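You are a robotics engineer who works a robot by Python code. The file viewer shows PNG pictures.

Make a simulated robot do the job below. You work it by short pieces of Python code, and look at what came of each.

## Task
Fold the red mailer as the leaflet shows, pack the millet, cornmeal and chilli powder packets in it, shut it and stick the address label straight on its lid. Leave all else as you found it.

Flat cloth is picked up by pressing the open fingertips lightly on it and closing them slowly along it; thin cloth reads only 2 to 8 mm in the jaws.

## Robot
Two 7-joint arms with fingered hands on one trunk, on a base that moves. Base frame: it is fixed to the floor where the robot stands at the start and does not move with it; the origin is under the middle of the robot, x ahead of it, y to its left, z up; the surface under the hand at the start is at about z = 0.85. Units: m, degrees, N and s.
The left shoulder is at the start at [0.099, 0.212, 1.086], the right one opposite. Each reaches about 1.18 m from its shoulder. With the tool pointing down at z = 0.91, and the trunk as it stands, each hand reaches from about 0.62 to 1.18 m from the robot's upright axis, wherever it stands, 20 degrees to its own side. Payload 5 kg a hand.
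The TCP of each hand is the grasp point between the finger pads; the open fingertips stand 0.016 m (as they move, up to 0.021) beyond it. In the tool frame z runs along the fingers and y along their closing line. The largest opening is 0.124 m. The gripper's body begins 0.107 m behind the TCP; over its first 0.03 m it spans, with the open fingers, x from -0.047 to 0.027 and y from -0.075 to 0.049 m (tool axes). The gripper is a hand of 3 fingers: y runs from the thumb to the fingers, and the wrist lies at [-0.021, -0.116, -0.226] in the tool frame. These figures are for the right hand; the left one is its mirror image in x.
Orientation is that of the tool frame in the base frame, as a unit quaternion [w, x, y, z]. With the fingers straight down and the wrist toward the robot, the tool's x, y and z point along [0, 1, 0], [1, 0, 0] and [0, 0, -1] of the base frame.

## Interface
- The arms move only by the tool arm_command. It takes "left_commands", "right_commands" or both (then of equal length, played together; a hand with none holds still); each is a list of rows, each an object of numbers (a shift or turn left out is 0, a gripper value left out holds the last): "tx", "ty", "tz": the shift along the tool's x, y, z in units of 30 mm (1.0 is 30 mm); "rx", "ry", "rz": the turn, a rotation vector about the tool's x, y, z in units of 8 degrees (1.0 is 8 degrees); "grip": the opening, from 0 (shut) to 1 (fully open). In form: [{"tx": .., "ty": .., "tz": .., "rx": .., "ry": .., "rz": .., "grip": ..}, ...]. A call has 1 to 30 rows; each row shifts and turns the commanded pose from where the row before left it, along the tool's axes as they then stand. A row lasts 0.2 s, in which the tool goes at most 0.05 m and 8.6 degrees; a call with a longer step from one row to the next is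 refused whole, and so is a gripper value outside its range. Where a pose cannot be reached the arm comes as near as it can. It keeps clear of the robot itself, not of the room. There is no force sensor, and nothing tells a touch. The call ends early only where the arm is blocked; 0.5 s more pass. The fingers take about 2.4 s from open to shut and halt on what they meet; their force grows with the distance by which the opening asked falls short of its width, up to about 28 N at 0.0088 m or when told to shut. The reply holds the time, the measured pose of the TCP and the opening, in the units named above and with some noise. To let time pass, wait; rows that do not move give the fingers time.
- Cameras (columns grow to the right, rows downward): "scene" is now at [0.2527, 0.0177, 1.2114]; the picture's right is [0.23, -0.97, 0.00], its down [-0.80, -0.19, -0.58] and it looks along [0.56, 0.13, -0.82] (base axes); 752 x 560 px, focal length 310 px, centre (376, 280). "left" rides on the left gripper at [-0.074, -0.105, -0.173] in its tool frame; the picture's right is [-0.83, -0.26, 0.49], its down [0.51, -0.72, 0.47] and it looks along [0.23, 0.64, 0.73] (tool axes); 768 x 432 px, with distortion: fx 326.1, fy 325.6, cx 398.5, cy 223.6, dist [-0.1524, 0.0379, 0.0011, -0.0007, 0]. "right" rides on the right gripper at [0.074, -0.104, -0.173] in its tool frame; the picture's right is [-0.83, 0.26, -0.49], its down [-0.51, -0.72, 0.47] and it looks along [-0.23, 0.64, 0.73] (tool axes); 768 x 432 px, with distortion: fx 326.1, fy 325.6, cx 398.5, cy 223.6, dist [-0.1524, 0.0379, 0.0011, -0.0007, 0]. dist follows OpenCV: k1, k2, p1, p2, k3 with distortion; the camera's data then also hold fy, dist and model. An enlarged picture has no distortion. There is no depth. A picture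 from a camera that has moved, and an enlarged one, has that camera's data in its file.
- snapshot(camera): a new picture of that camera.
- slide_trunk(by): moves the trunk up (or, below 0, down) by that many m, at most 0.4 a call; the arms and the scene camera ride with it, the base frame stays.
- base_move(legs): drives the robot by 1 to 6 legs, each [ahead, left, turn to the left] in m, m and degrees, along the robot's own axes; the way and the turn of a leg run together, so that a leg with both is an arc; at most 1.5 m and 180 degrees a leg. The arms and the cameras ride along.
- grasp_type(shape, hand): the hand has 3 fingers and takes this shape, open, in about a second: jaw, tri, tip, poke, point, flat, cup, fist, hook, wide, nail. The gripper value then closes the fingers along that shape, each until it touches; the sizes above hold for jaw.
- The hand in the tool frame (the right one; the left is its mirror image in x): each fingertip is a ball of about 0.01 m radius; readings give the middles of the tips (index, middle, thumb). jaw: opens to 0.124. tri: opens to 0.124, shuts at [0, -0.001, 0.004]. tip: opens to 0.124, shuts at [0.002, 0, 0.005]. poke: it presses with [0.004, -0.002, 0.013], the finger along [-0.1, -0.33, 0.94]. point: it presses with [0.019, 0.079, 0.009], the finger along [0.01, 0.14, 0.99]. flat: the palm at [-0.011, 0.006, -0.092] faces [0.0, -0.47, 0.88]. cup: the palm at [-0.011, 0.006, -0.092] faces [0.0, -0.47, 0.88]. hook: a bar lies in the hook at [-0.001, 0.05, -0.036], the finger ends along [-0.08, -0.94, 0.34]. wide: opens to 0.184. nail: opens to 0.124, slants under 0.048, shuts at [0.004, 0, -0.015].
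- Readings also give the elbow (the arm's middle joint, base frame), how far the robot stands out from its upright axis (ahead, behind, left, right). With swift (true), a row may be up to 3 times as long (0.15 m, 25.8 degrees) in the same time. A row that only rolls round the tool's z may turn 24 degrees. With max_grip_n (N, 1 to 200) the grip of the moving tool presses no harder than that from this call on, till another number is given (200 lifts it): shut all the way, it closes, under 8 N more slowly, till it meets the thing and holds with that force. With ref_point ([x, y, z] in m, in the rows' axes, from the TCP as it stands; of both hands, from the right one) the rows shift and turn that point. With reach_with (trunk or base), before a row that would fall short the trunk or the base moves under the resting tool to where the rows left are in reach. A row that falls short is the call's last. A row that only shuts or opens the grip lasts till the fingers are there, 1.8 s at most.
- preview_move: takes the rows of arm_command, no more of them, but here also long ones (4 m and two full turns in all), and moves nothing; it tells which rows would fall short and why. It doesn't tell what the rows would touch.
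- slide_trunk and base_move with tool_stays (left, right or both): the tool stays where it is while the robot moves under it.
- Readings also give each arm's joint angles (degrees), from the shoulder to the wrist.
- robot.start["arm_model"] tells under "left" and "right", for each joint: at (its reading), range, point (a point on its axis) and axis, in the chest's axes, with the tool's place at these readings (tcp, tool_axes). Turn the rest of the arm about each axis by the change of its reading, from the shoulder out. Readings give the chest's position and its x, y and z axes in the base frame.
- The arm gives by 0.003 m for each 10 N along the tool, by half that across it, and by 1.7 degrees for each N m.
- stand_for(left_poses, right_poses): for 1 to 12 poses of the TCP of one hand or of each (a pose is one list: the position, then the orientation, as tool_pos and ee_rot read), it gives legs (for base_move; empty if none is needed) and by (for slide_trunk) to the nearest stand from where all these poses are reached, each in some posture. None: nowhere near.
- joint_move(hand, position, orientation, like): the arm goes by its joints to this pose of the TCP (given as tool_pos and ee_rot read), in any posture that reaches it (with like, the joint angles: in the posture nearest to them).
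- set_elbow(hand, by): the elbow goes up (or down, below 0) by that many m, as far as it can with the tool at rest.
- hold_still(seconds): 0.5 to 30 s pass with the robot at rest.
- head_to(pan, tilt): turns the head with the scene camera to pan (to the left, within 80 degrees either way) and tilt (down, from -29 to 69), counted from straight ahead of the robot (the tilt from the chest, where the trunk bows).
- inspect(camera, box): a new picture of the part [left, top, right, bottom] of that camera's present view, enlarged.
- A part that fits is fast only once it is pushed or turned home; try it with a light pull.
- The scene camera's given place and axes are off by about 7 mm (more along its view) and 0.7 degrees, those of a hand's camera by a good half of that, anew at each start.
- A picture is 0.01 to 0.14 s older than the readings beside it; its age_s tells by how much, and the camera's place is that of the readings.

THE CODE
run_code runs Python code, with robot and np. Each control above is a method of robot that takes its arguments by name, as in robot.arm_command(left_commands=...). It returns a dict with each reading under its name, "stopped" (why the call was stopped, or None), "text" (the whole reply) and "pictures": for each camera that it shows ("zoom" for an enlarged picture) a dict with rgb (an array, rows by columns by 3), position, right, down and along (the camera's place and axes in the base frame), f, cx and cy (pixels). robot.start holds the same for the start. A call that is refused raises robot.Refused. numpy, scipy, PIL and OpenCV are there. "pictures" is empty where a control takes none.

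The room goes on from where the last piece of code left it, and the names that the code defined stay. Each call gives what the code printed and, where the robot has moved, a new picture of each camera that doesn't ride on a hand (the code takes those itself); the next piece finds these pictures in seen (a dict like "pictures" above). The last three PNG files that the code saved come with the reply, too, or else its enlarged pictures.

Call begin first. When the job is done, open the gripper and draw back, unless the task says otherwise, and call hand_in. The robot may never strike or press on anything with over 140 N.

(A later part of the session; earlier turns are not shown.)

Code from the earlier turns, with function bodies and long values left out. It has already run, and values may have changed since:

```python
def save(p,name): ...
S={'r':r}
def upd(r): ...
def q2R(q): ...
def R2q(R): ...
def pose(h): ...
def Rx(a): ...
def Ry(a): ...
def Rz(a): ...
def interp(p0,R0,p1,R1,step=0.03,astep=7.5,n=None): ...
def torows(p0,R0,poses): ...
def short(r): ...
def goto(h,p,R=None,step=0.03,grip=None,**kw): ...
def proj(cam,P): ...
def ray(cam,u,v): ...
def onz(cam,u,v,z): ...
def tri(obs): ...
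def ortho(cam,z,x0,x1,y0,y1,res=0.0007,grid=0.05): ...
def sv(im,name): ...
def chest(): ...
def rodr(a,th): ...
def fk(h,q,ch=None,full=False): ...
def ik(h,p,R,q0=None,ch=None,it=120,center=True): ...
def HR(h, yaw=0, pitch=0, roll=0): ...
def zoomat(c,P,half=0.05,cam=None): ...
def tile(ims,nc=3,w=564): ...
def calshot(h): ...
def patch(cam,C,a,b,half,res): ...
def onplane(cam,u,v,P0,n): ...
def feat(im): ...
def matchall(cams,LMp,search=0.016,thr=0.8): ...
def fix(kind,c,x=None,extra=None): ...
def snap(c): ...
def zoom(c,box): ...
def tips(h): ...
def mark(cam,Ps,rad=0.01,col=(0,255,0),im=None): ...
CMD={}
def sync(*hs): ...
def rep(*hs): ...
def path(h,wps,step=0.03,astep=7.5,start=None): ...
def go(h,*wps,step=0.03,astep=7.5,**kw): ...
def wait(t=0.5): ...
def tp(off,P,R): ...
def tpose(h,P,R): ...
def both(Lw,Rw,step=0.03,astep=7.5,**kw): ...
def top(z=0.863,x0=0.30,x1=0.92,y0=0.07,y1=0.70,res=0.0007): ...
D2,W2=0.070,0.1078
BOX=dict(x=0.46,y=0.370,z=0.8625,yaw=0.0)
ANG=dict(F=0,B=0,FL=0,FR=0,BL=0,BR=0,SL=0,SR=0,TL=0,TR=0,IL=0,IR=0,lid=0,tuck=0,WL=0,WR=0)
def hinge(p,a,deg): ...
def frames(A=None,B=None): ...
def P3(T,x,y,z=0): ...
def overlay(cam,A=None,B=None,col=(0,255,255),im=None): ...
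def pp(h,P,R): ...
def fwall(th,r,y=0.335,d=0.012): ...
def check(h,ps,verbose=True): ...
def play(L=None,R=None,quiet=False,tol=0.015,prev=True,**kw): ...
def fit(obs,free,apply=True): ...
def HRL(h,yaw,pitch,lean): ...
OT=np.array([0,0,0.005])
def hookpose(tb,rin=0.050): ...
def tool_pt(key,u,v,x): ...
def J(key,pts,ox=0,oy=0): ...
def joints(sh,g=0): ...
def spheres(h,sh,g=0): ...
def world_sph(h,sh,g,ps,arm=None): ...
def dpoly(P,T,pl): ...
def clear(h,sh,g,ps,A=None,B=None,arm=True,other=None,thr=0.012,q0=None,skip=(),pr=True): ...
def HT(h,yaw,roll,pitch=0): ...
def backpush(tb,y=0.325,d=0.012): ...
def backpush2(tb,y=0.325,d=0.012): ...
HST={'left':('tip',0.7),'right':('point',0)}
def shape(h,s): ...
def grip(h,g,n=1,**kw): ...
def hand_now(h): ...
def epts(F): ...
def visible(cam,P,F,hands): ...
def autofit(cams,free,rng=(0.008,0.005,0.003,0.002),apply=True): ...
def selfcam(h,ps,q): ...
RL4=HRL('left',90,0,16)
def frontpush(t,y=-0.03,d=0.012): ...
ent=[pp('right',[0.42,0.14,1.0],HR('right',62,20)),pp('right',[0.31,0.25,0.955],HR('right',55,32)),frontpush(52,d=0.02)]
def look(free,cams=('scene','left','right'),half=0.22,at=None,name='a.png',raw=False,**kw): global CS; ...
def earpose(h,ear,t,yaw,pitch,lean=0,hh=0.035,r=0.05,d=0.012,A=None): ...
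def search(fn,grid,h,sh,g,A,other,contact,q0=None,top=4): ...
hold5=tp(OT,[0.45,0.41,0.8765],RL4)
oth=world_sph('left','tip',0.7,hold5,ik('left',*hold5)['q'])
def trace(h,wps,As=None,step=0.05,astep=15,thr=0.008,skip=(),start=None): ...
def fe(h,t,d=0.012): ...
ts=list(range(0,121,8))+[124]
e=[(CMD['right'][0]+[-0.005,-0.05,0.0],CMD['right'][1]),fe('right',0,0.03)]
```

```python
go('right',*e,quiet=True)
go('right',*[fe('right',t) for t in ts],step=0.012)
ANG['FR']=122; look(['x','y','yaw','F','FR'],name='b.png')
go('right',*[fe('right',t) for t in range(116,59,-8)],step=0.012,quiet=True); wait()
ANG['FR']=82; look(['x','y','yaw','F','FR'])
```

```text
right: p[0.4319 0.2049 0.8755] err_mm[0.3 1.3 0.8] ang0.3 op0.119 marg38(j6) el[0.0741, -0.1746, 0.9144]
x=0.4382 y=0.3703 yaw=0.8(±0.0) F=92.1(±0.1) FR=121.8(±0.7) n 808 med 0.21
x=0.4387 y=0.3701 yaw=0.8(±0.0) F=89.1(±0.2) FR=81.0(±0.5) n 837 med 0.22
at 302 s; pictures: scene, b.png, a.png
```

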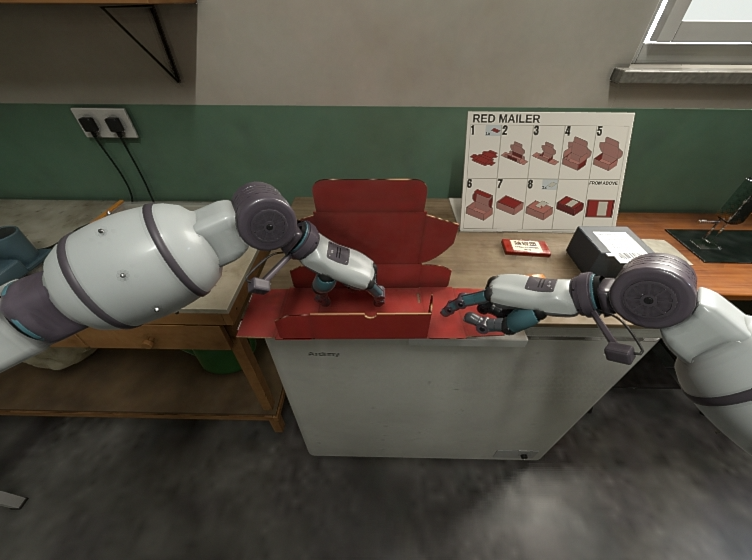

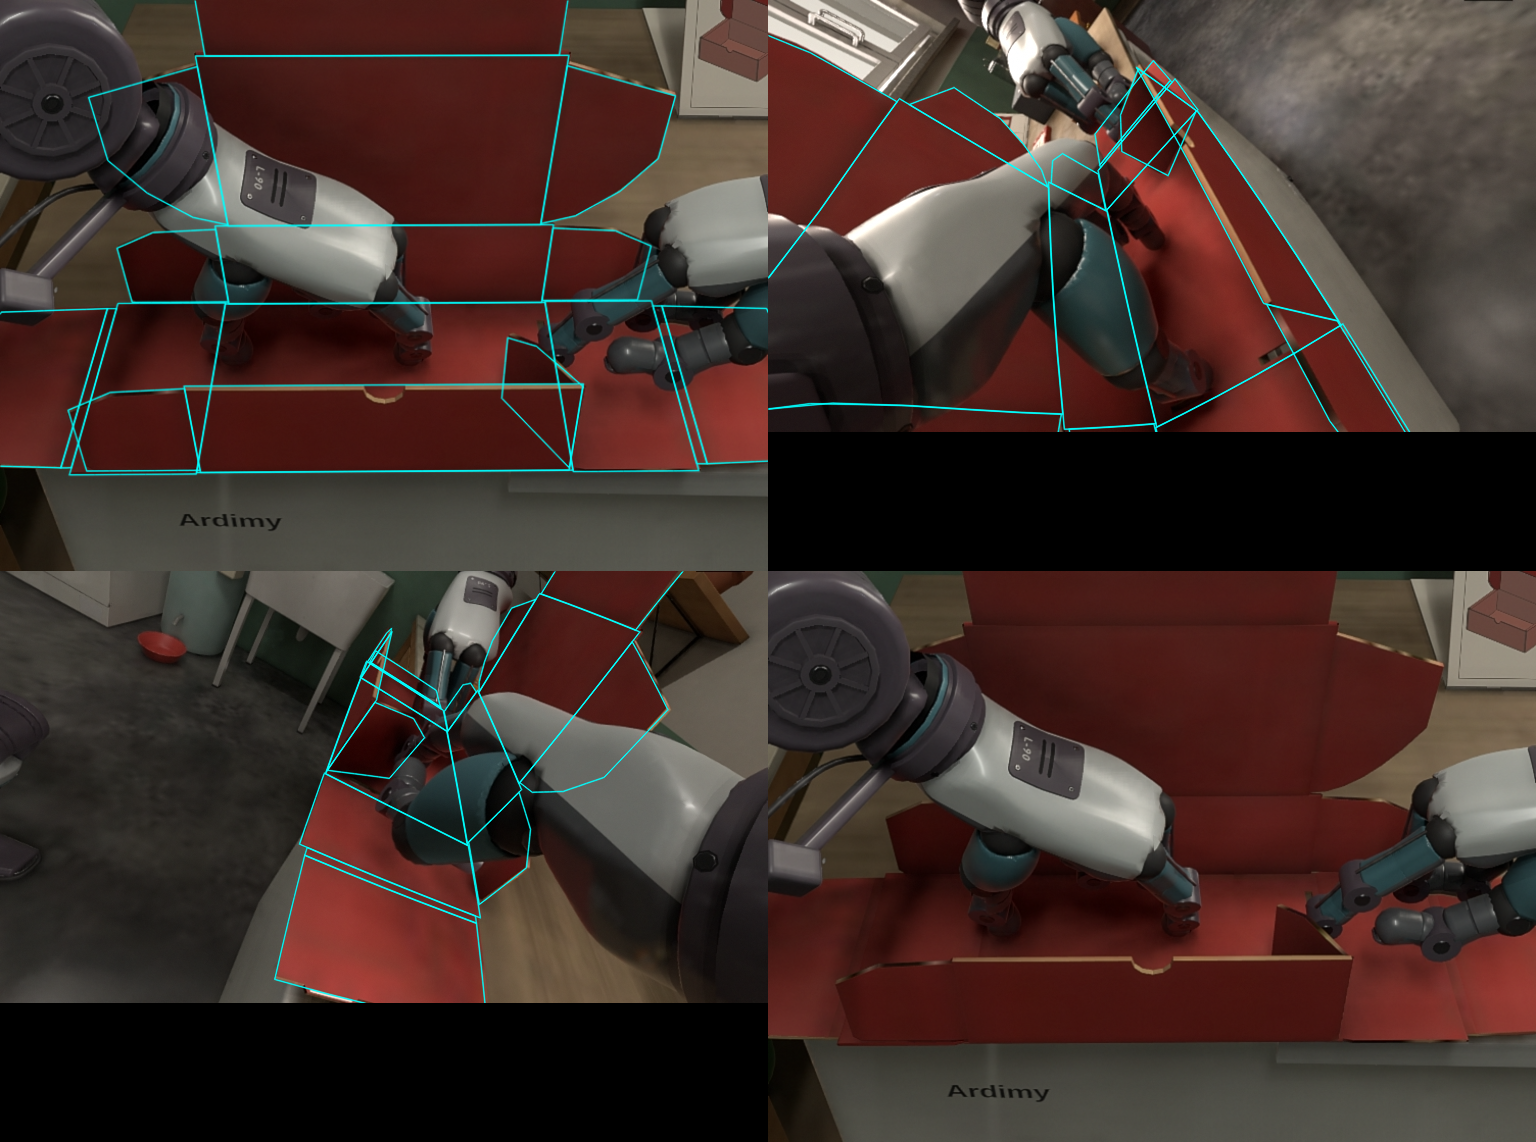

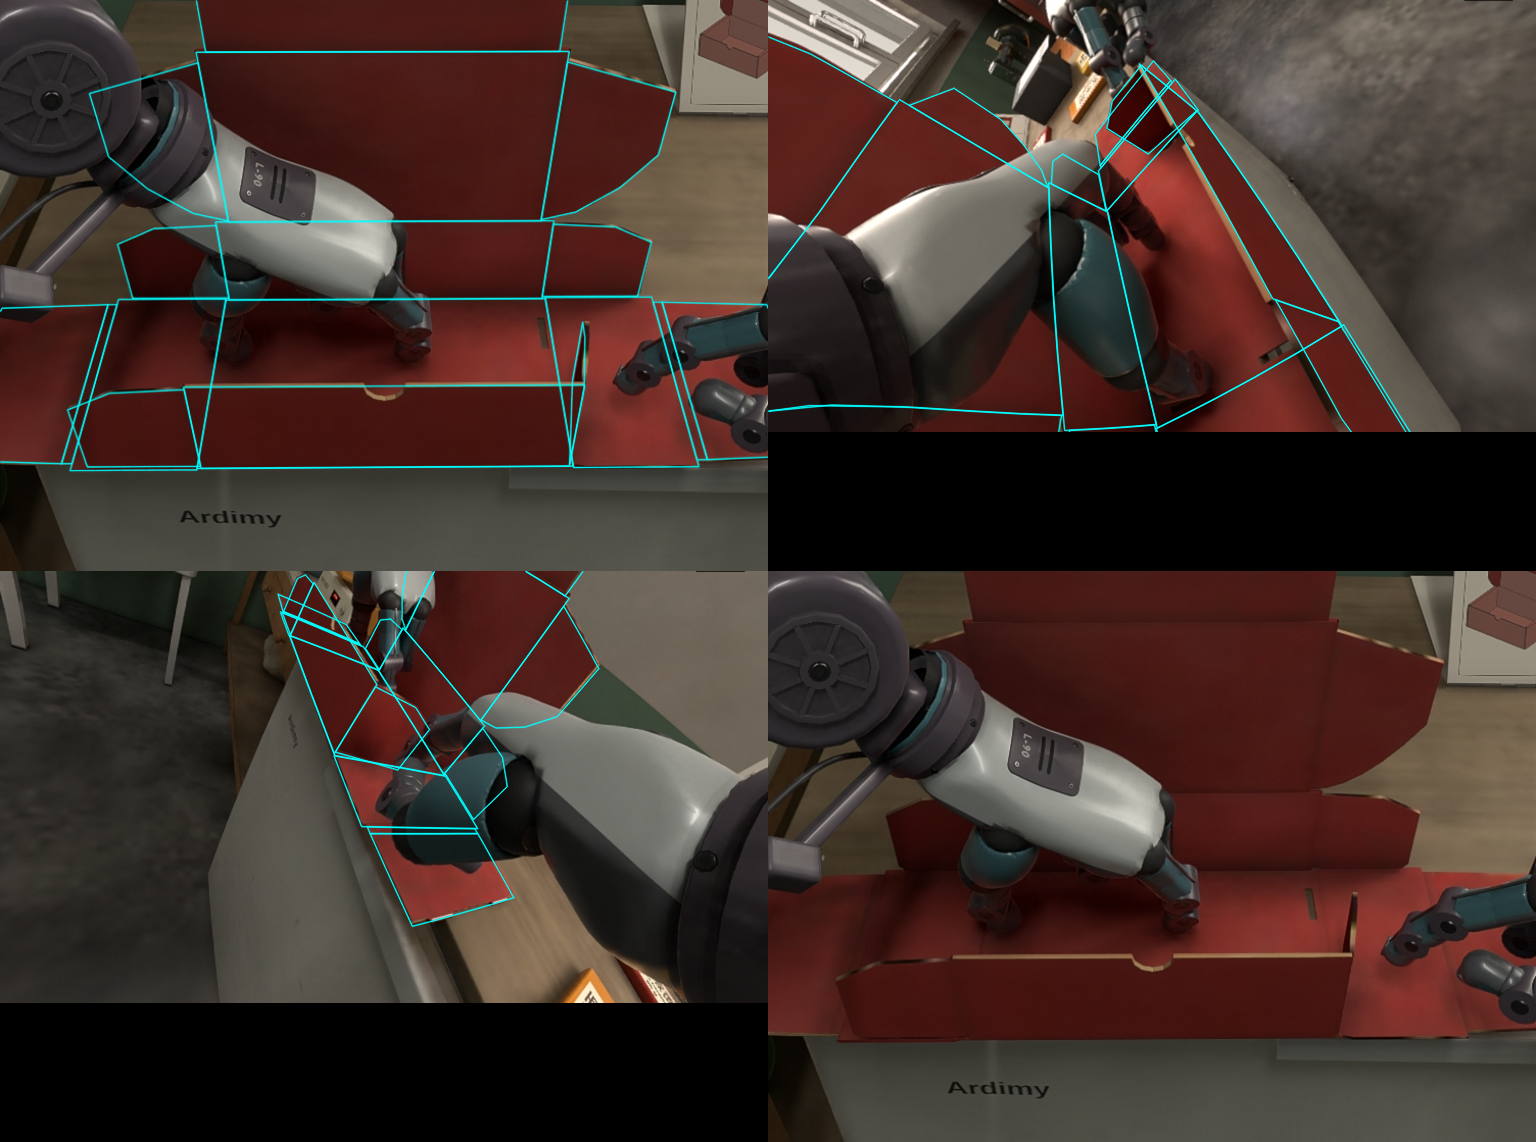

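```python
go('right',*[fe('right',t) for t in list(range(68,125,8))+[130]],step=0.012,quiet=True)
go('right',*[fe('right',t) for t in range(122,59,-8)],step=0.012,quiet=True)
ANG['FR']=85; look(['x','y','yaw','F','FR'])
def be(h,t,d=0.012):
    ear='B'+('R' if h=='right' else 'L')
    return earpose(h,ear,t,np.interp(t,[0,15,50,90,132],[88,82,58,58,64]),15,np.interp(t,[0,45],[-8,0]),hh=0.035,d=d)
def shift(ps,d): return (ps[0]+np.array(d,float),ps[1])
ts=list(range(0,129,8))+[130]
e=[shift(CMD['right'],[0.02,-0.06,0.02]),shift(be('right',0,0.03),[0,-0.055,0.015]),be('right',0,0.025)]
w=trace('right',e+[be('right',t) for t in ts],[{}]*3+[dict(BR=t) for t in ts])
```

```text
x=0.4390 y=0.3702 yaw=0.7(±0.0) F=87.1(±0.2) FR=89.0(±0.5) n 860 med 0.29
trace right: marg24.0 ep0 cam-0.043 BR/itip:-2@20 FR/ttip:3@20 BR/idip:3@20 BR/i2:4@9
at 306 s; pictures: scene, a.png
```

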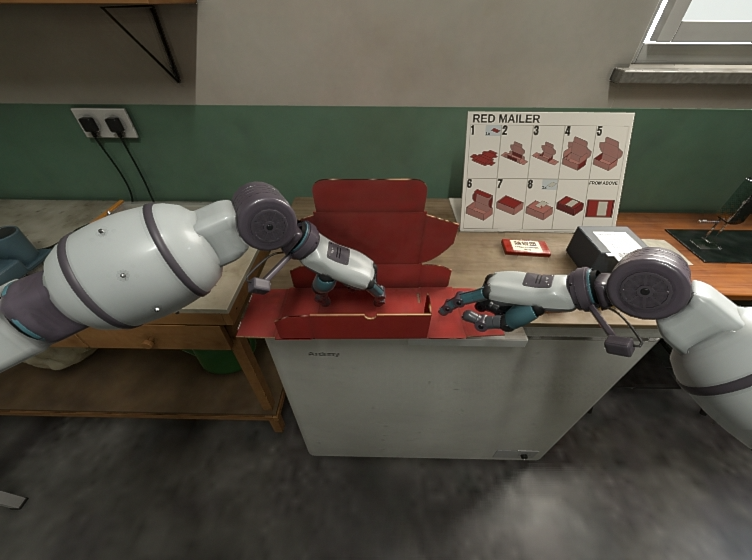

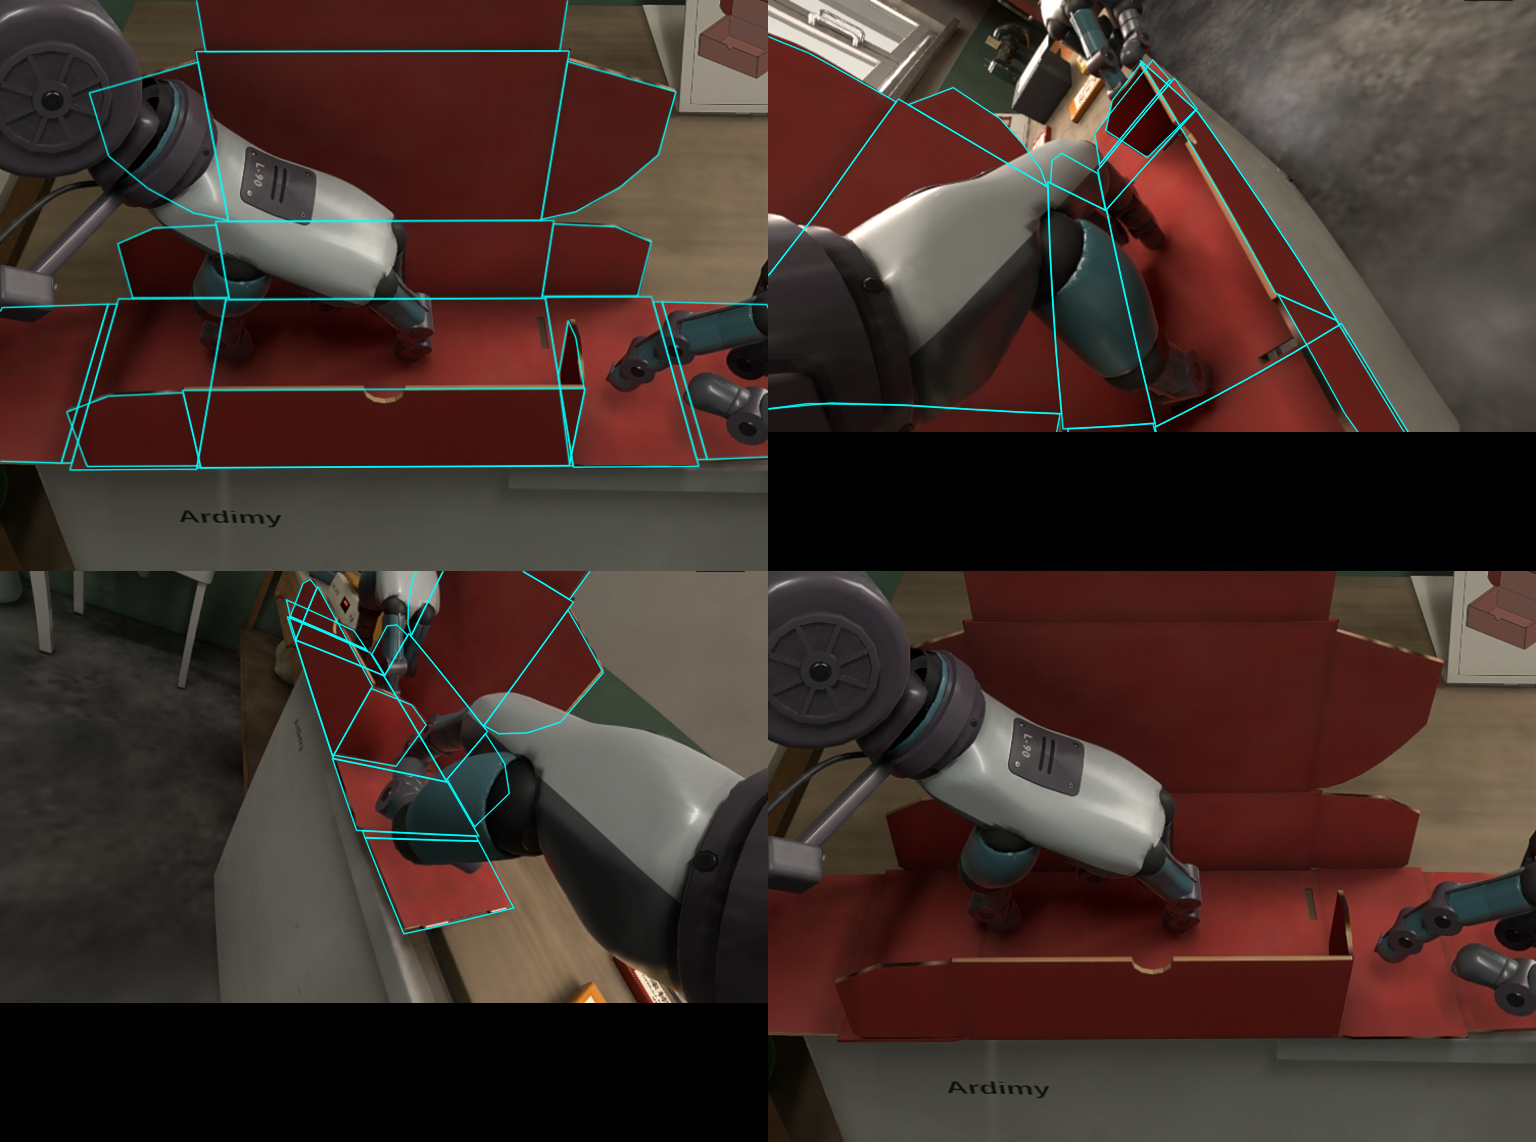

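```python
def be(h,t,d=0.012):
    ear='B'+('R' if h=='right' else 'L')
    return earpose(h,ear,t,np.interp(t,[0,15,50,90,132],[78,75,58,60,70]),15,np.interp(t,[0,45],[-8,0]),hh=0.035,d=d)
ts=list(range(0,129,8))
e=[shift(CMD['right'],[0.02,-0.06,0.02]),shift(be('right',0,0.03),[0,-0.055,0.015]),be('right',0,0.027)]
w=trace('right',e+[be('right',t) for t in ts],[{}]*3+[dict(BR=t) for t in ts])
if min(v for k,(v,i) in w.items() if k[0]!='BR')>-0.001 if any(k[0]!='BR' for k in w) else True:
    go('right',*e,quiet=True)
    go('right',*[be('right',t) for t in ts],step=0.012)
    ANG['BR']=126; look(['x','y','yaw','B','lid','BR'],name='b.png')
    go('right',*[be('right',t) for t in range(120,59,-8)],step=0.012,quiet=True); wait()
    ANG['BR']=86; look(['x','y','yaw','F','FR','B','lid','BR'])
```

```text
trace right: marg24.0 ep0 cam-0.021 BR/itip:-2@19 BR/i2:2@3 BR/idip:2@3 FR/ttip:7@19
right: p[0.4516 0.2076 0.8718] err_mm[-0.1 -0.2 -1.3] ang0.3 op0.1192 marg35(j4) el[0.062, -0.1844, 0.9119]
x=0.4381 y=0.3703 yaw=0.2(±0.0) B=93.0(±0.4) lid=3.7(±0.6) BR=125.8(±0.5) n 869 med 0.29
x=0.4376 y=0.3707 yaw=0.1(±0.0) F=87.0(±0.2) FR=88.9(±0.5) B=90.1(±0.4) lid=4.3(±0.6) BR=84.9(±0.5) n 907 med 0.26
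at 316 s; pictures: scene, b.png, a.png
```

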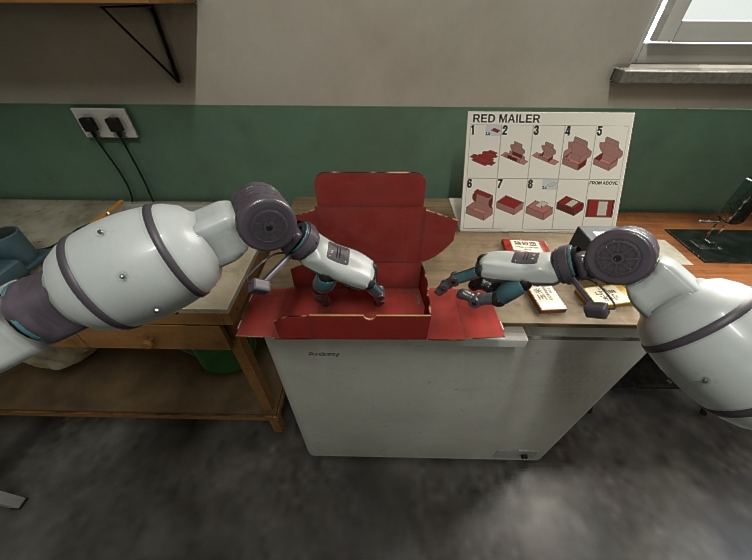

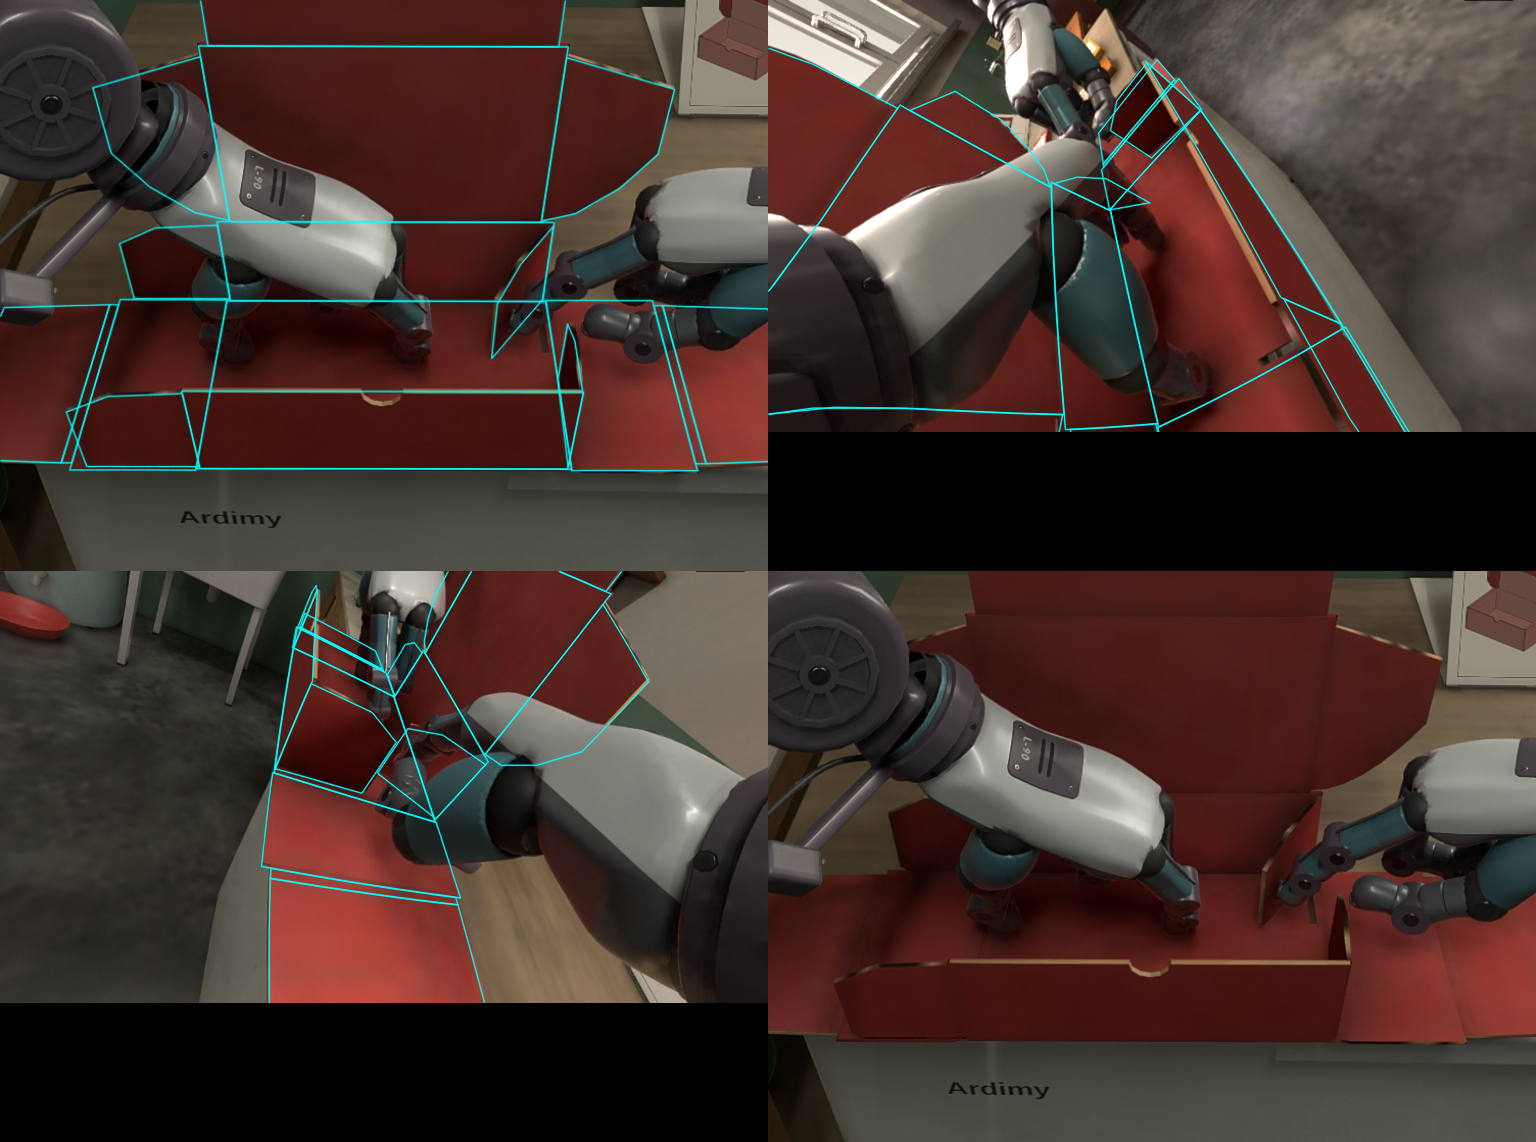

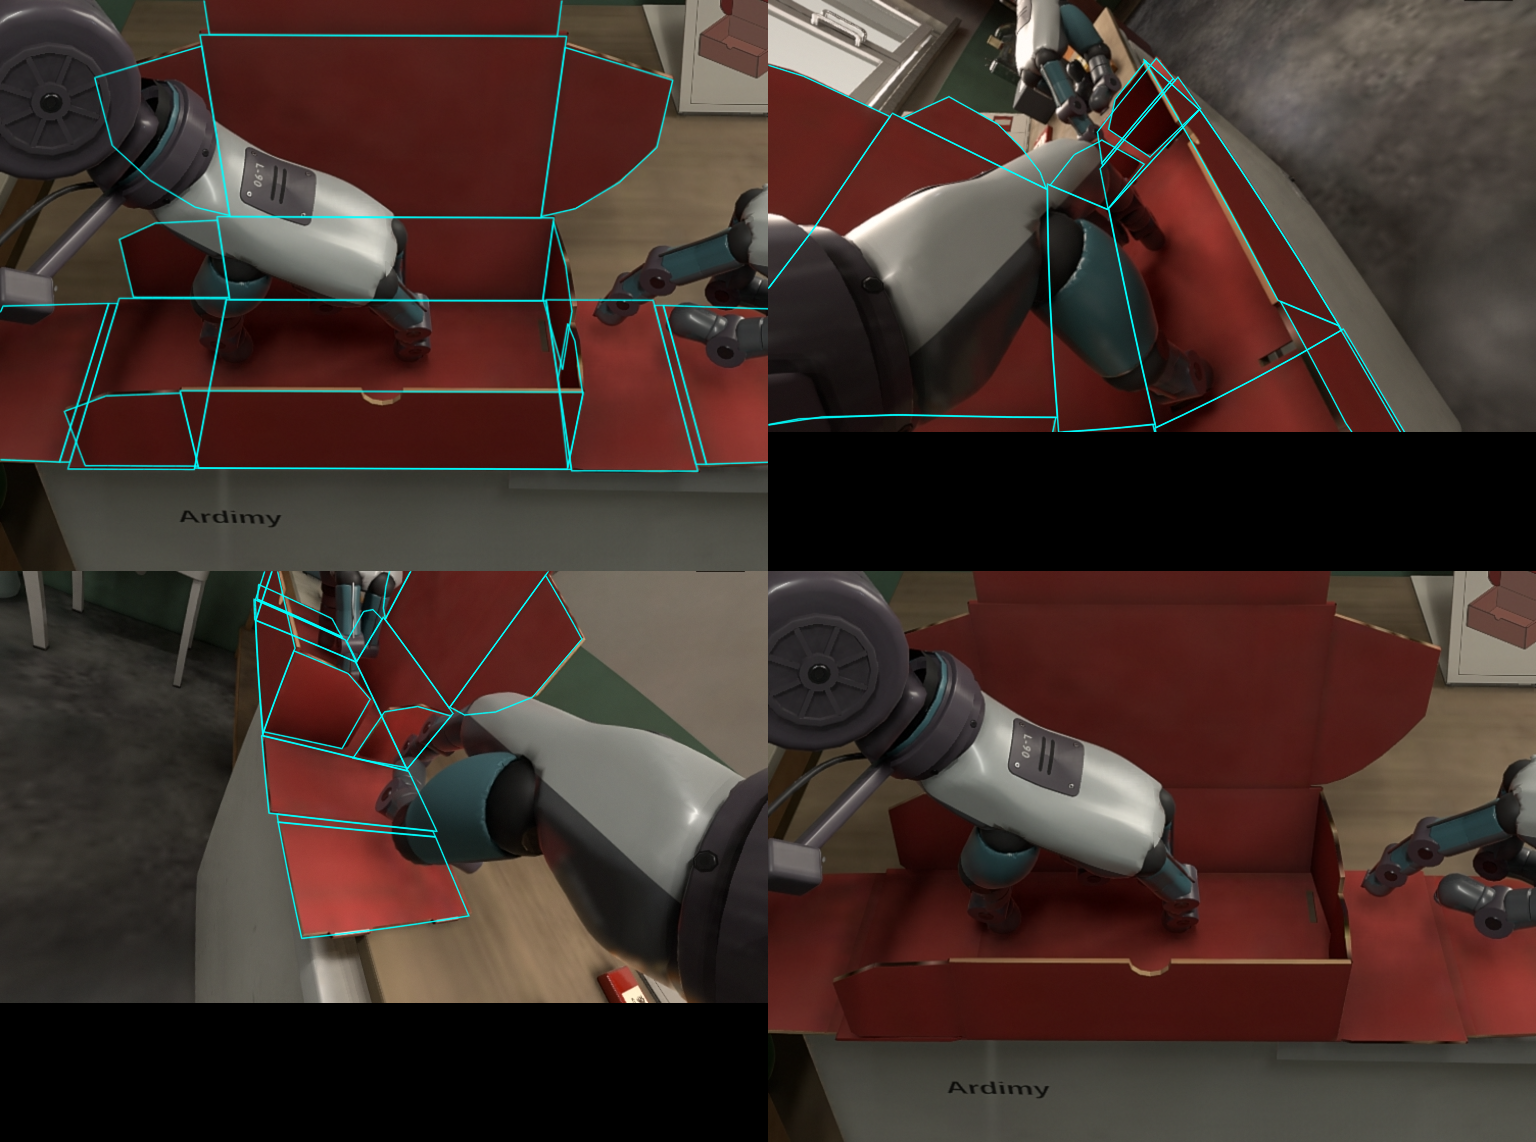

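```python
def safe(h,wps,As=None,allow=(),lim=-0.001,run=True,**kw):
    w=trace(h,wps,As)
    bad=[(k,v) for k,(v,i) in w.items() if v<lim and not any(k[0]==a or (k[0],k[1])==a for a in allow)]
    if bad: raise RuntimeError(f'not run: {bad}')
    if run: return go(h,*wps,**kw)
go('left',tp(OT,[0.452,0.41,0.89],RL4),quiet=True)
safe('left',[tp(OT,[0.43,0.41,0.97],RL4),([0.42,0.56,1.0],HR('left',65,10))],quiet=True)
shape('left','point')
safe('right',[shift(CMD['right'],[-0.02,-0.03,0.03]),([0.43,0.17,0.99],HR('right',70,10))],quiet=True)
shape('right','tip'); grip('right',0.7)
RR4=HRL('right',90,0,14)
safe('right',[tp(OT,[0.43,0.34,0.97],RR4),tp(OT,[0.45,0.34,0.89],RR4)],quiet=True)
go('right',tp(OT,[0.452,0.34,0.870],RR4),step=0.008)
wait(); print(S['r']['left_fingertips'])
look(['x','y','yaw','F','FR','B','lid','BR'])
ts=list(range(0,121,8))+[128]
e=[shift(fe('left',0,0.04),[0,0.05,0.05]),fe('left',0,0.03)]
safe('left',e+[fe('left',t) for t in ts],[{}]*2+[dict(FL=t) for t in ts],allow=('FL',),run=False)
```

```text
trace left: marg27.0 ep0 cam0.023 
trace right: marg28.0 ep0 cam0.023 
trace right: marg29.0 ep0 cam0.020 
right: p[0.4502 0.3417 0.8796] err_mm[-0.6  1.7  4.7] ang0.3 op0.0865 marg34(j4) el[0.1655, -0.0953, 0.9249]
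[[-0.0197, 0.078, -0.0011], [0.0134, -0.0102, -0.0706], [-0.0234, 0.0372, -0.0329]]
x=0.4372 y=0.3704 yaw=0.0(±0.0) F=87.0(±0.1) FR=88.6(±0.4) B=90.0(±0.4) lid=4.9(±0.5) BR=84.5(±0.4) n 961 med 0.21
trace left: marg9.0 ep0 cam0.012 FL/itip:-2@3 FL/i2:0@2 FL/idip:0@2
at 330 s; pictures: scene, a.png
```

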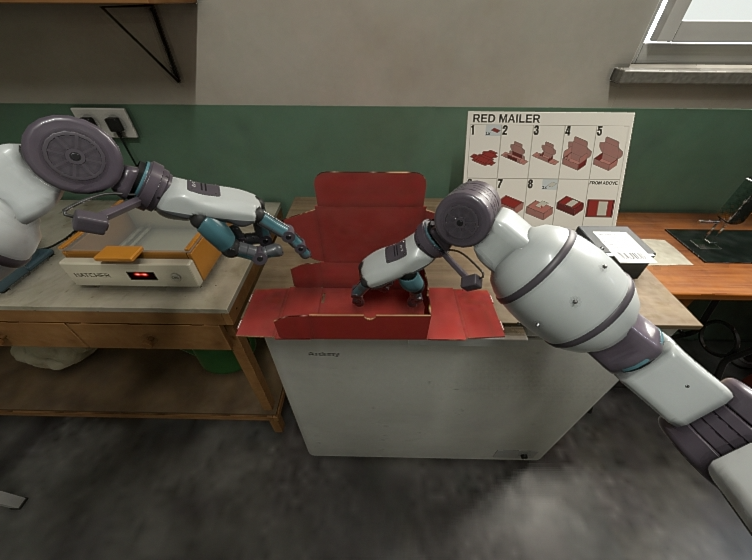

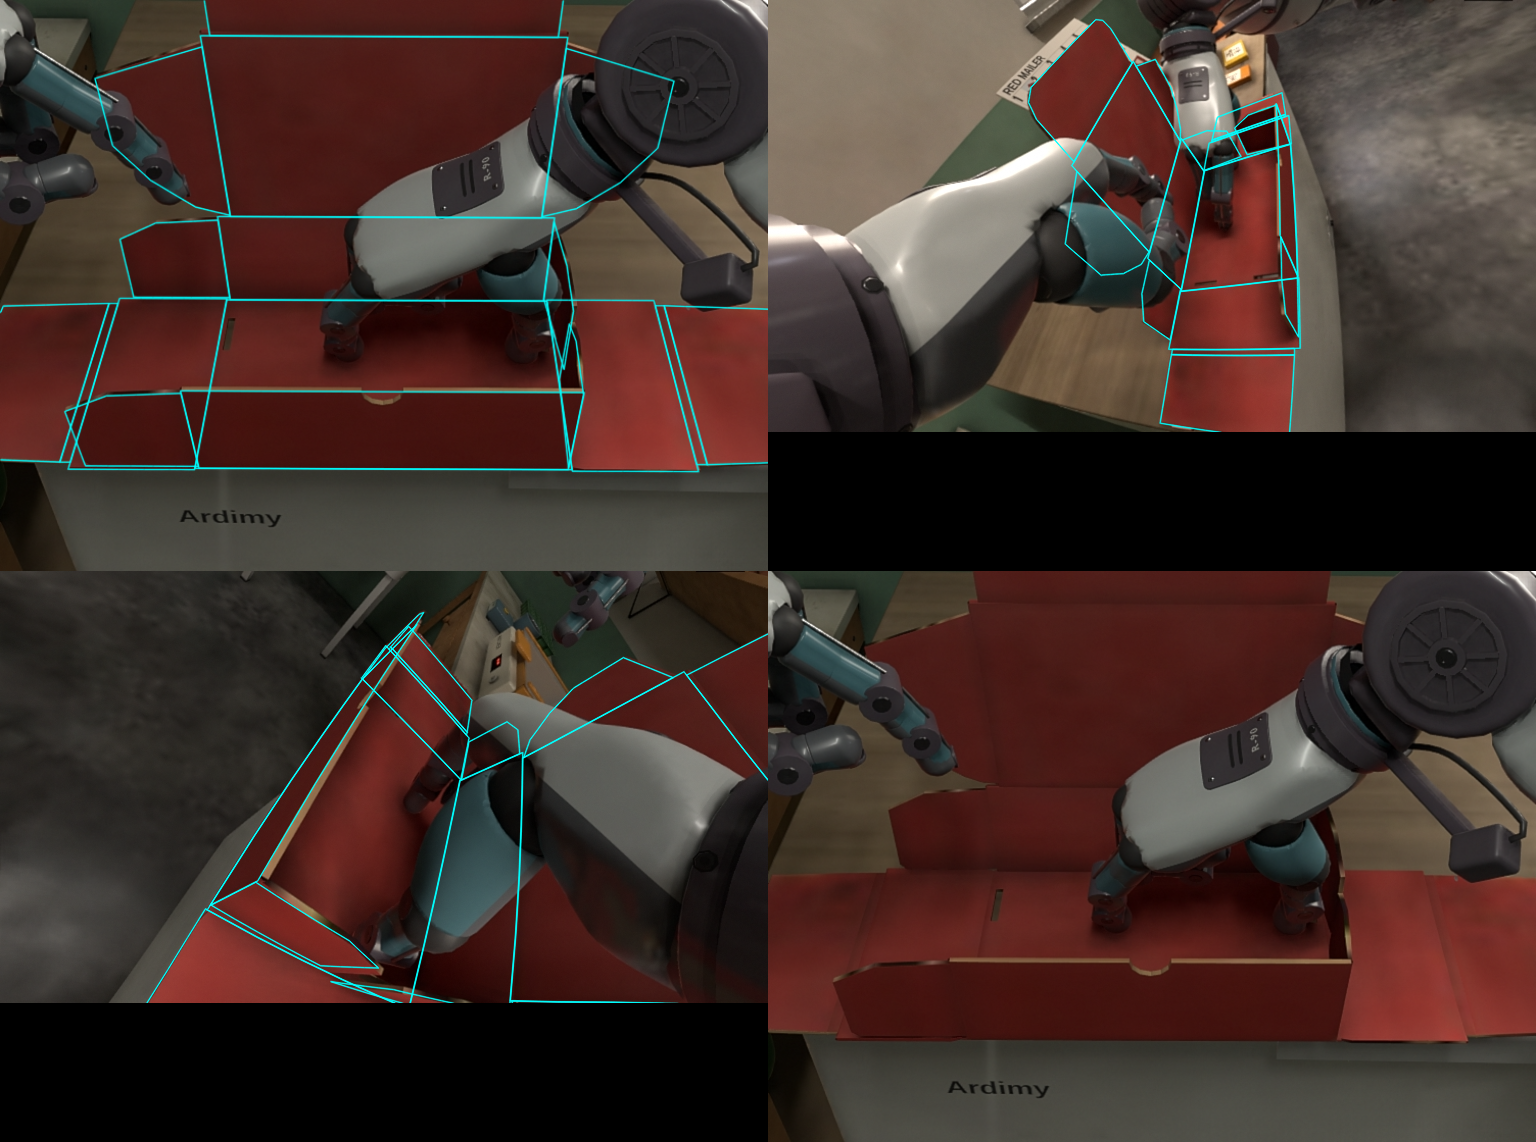

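```python
go('left',*e,quiet=True)
go('left',*[fe('left',t) for t in ts],step=0.012)
go('left',*[fe('left',t) for t in range(120,59,-8)],step=0.012,quiet=True); wait()
ANG['FL']=86; look(['x','y','yaw','F','FL'],name='b.png')
ts=list(range(0,129,8))
e=[shift(CMD['left'],[0.02,0.06,0.02]),shift(be('left',0,0.03),[0,0.055,0.015]),be('left',0,0.027)]
safe('left',e+[be('left',t) for t in ts],[{}]*3+[dict(BL=t) for t in ts],allow=('BL',),run=False)
go('left',*e,quiet=True)
go('left',*[be('left',t) for t in ts],step=0.012)
go('left',*[be('left',t) for t in range(120,59,-8)],step=0.012,quiet=True); wait()
ANG['BL']=86; look(['x','y','yaw','F','FR','FL','B','lid','BR','BL'])
```

```text
left: p[0.4261 0.5327 0.8787] err_mm[ 0.3  0.3 -0.2] ang0.5 op0.1193 marg39(j4) el[0.0766, 0.9618, 1.0358]
x=0.4375 y=0.3704 yaw=0.1(±0.0) F=87.9(±0.2) FL=87.5(±0.4) n 825 med 0.23
trace left: marg24.0 ep0 cam-0.022 BL/itip:-2@19 BL/i2:1@3 BL/idip:1@3 FL/ttip:7@19
left: p[0.45   0.5336 0.876 ] err_mm[-1.4  0.5 -0.4] ang0.3 op0.0 marg35(j4) el[0.0628, 0.975, 1.048]
x=0.4375 y=0.3703 yaw=0.0(±0.0) F=87.9(±0.1) FR=88.4(±0.4) FL=87.1(±0.4) B=90.7(±0.4) lid=4.0(±0.7) BR=86.1(±0.4) BL=84.9(±0.6) n 920 med 0.22
at 349 s; pictures: scene, b.png, a.png
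```

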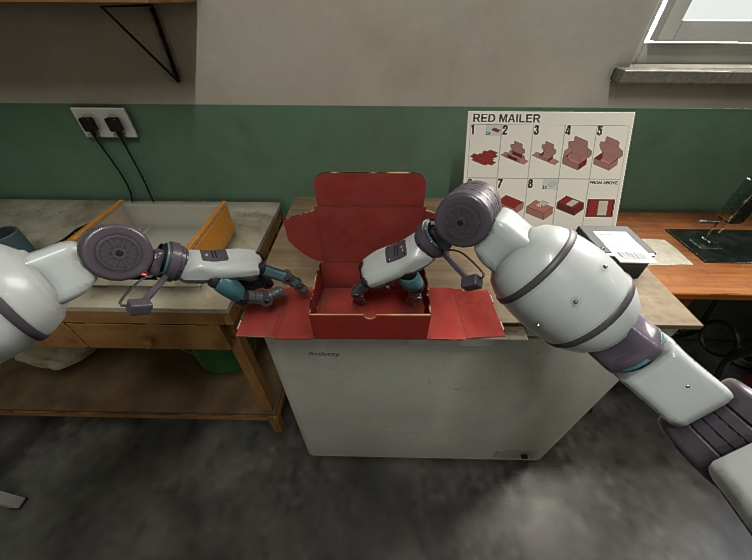

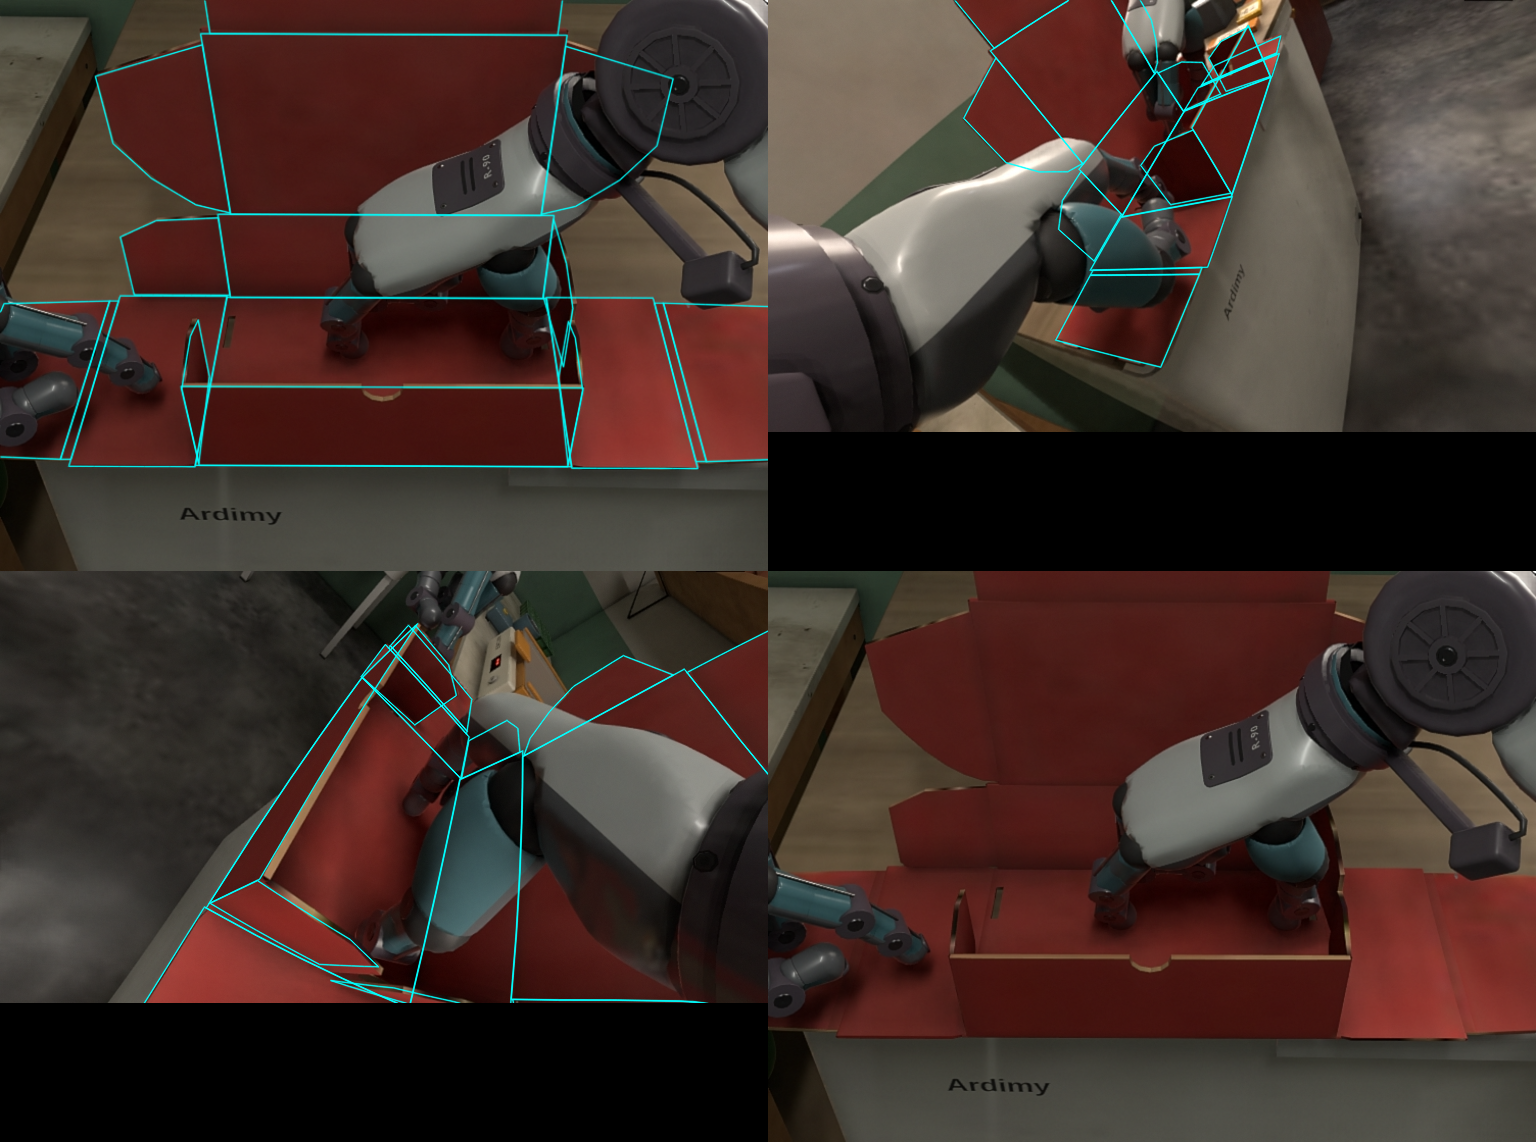

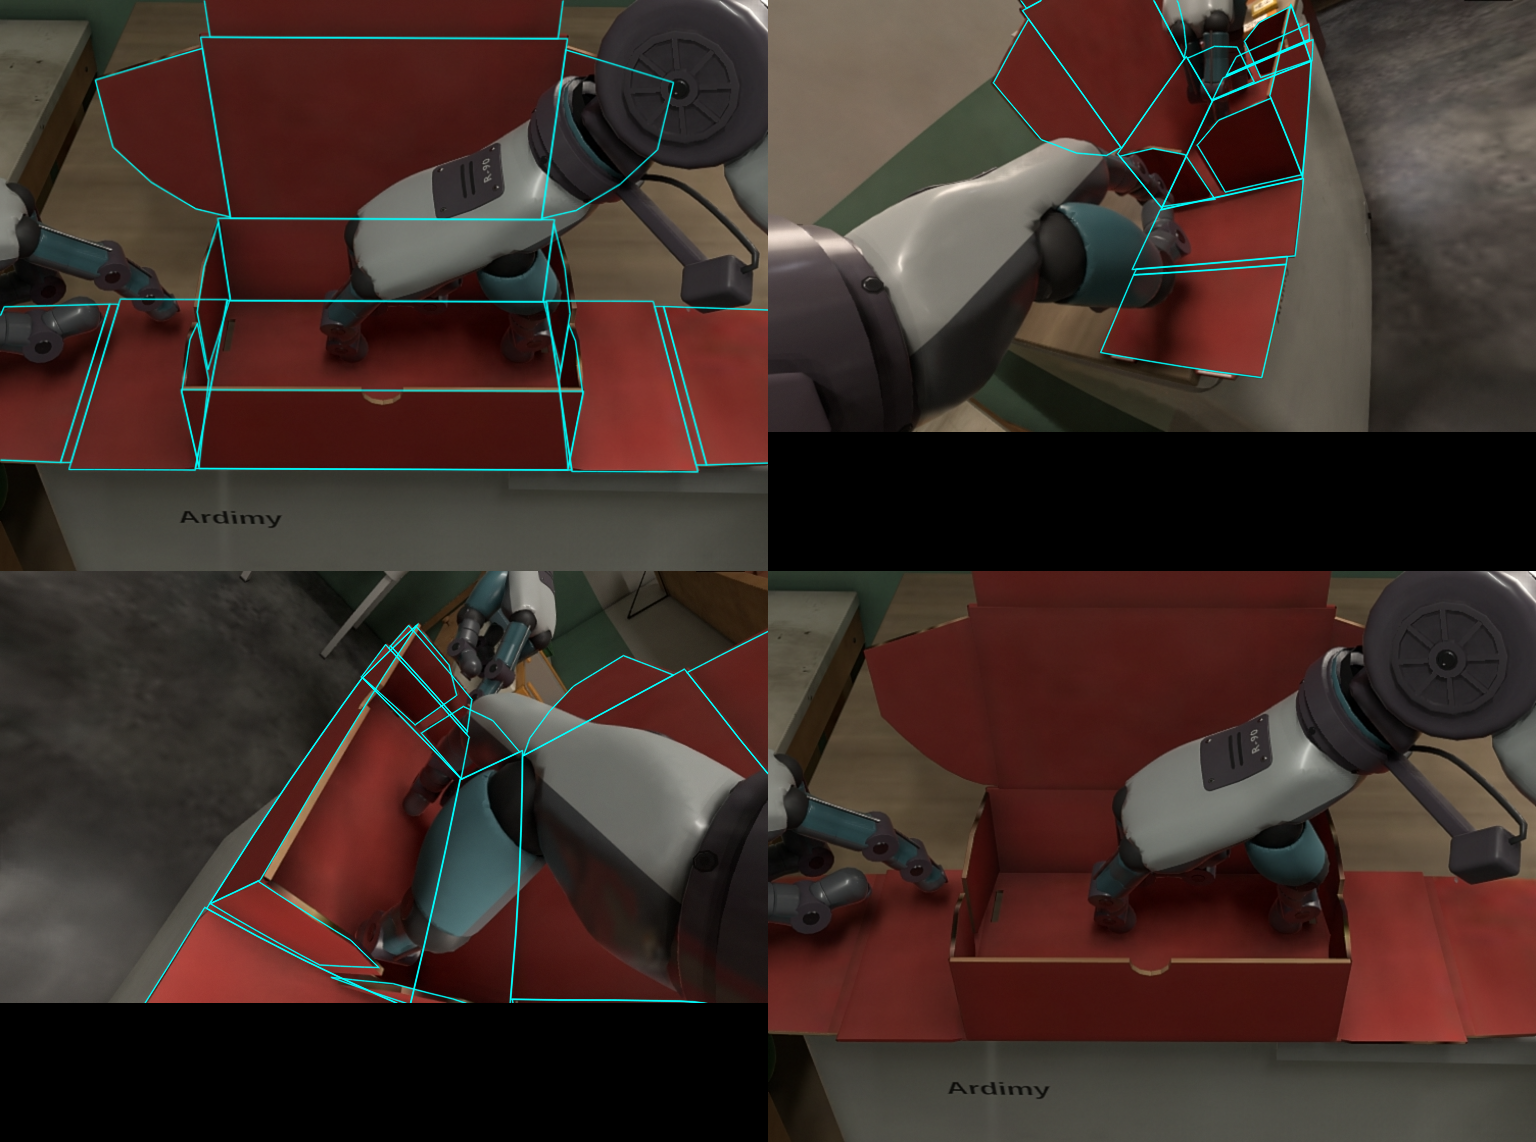

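```python
go('right',tp(OT,[0.452,0.34,0.886],RR4),quiet=True); grip('right',0.4)
for ln in(10,6,3,0):
    print(ln,end=''); clear('right','tip',0.4,tp(OT,[0.452,0.328,0.8765],HRL('right',90,0,ln)),skip=('base','table'))
def sidepush(h,t,xl=-0.052,r=0.058,d=0.012):
    n='L' if h=='left' else 'R'; s=1 if n=='L' else -1
    P=P3(frames({'S'+n:t})['S'+n],xl,s*(W2+r),-d)
    return pp(h,P,HR(h,np.interp(t,[10,70],[35,60]),np.interp(t,[10,70],[48,25])))
ts=list(range(-8,89,8))
e=[shift(CMD['left'],[-0.05,0.04,0.04]),shift(sidepush('left',40,xl=-0.115),[0,0.03,0.02]),sidepush('left',-14,xl=-0.11),sidepush('left',-14,xl=-0.06)]
tsx=lambda t:np.interp(t,[0,40],[-0.058,-0.045])
w=trace('left',e+[sidepush('left',t,tsx(t)) for t in ts],[{}]*4+[dict(SL=max(t,0)) for t in ts])
```

```text
10   ep0.0 m36 q[84, 37, -50, 108, 78, -76, -36]  BR/t2:6 BR/t3:7 FR/t2:7 FR/t1:9 BR/t1:11 FR/t3:11
6   ep0.0 m38 q[85, 36, -51, 105, 82, -77, -36]  BR/t2:5 WR/flange:6 BR/t3:7 lid/flange:7 FR/t2:9 BR/t1:10 FR/t1:11 tuck/flange:11
3   ep0.0 m37 q[86, 36, -52, 103, 84, -78, -36]  WR/flange:-3 lid/flange:-1 tuck/flange:4 BR/t2:5 BR/t3:6 BR/t1:9 FR/t2:11 lid/palm:11
0   ep0.0 m36 q[87, 35, -53, 101, 87, -79, -36]  WR/flange:-12 lid/flange:-10 tuck/flange:-2 lid/palm:3 BR/t2:5 WR/palm:5 BR/t3:6 BR/t1:8 tuck/wrist:11
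trace left: marg0.0 ep0.0061 cam0.037 SL/i2:-12@5 SL/idip:-12@5 TL/i2:-9@7 TL/idip:-9@7 IL/i2:-9@8 IL/idip:-5@8 IL/i1:-4@10 SL/itip:-2@5 FL/itip:2@16 TL/itip:6@16
at 352 s; pictures: scene
```

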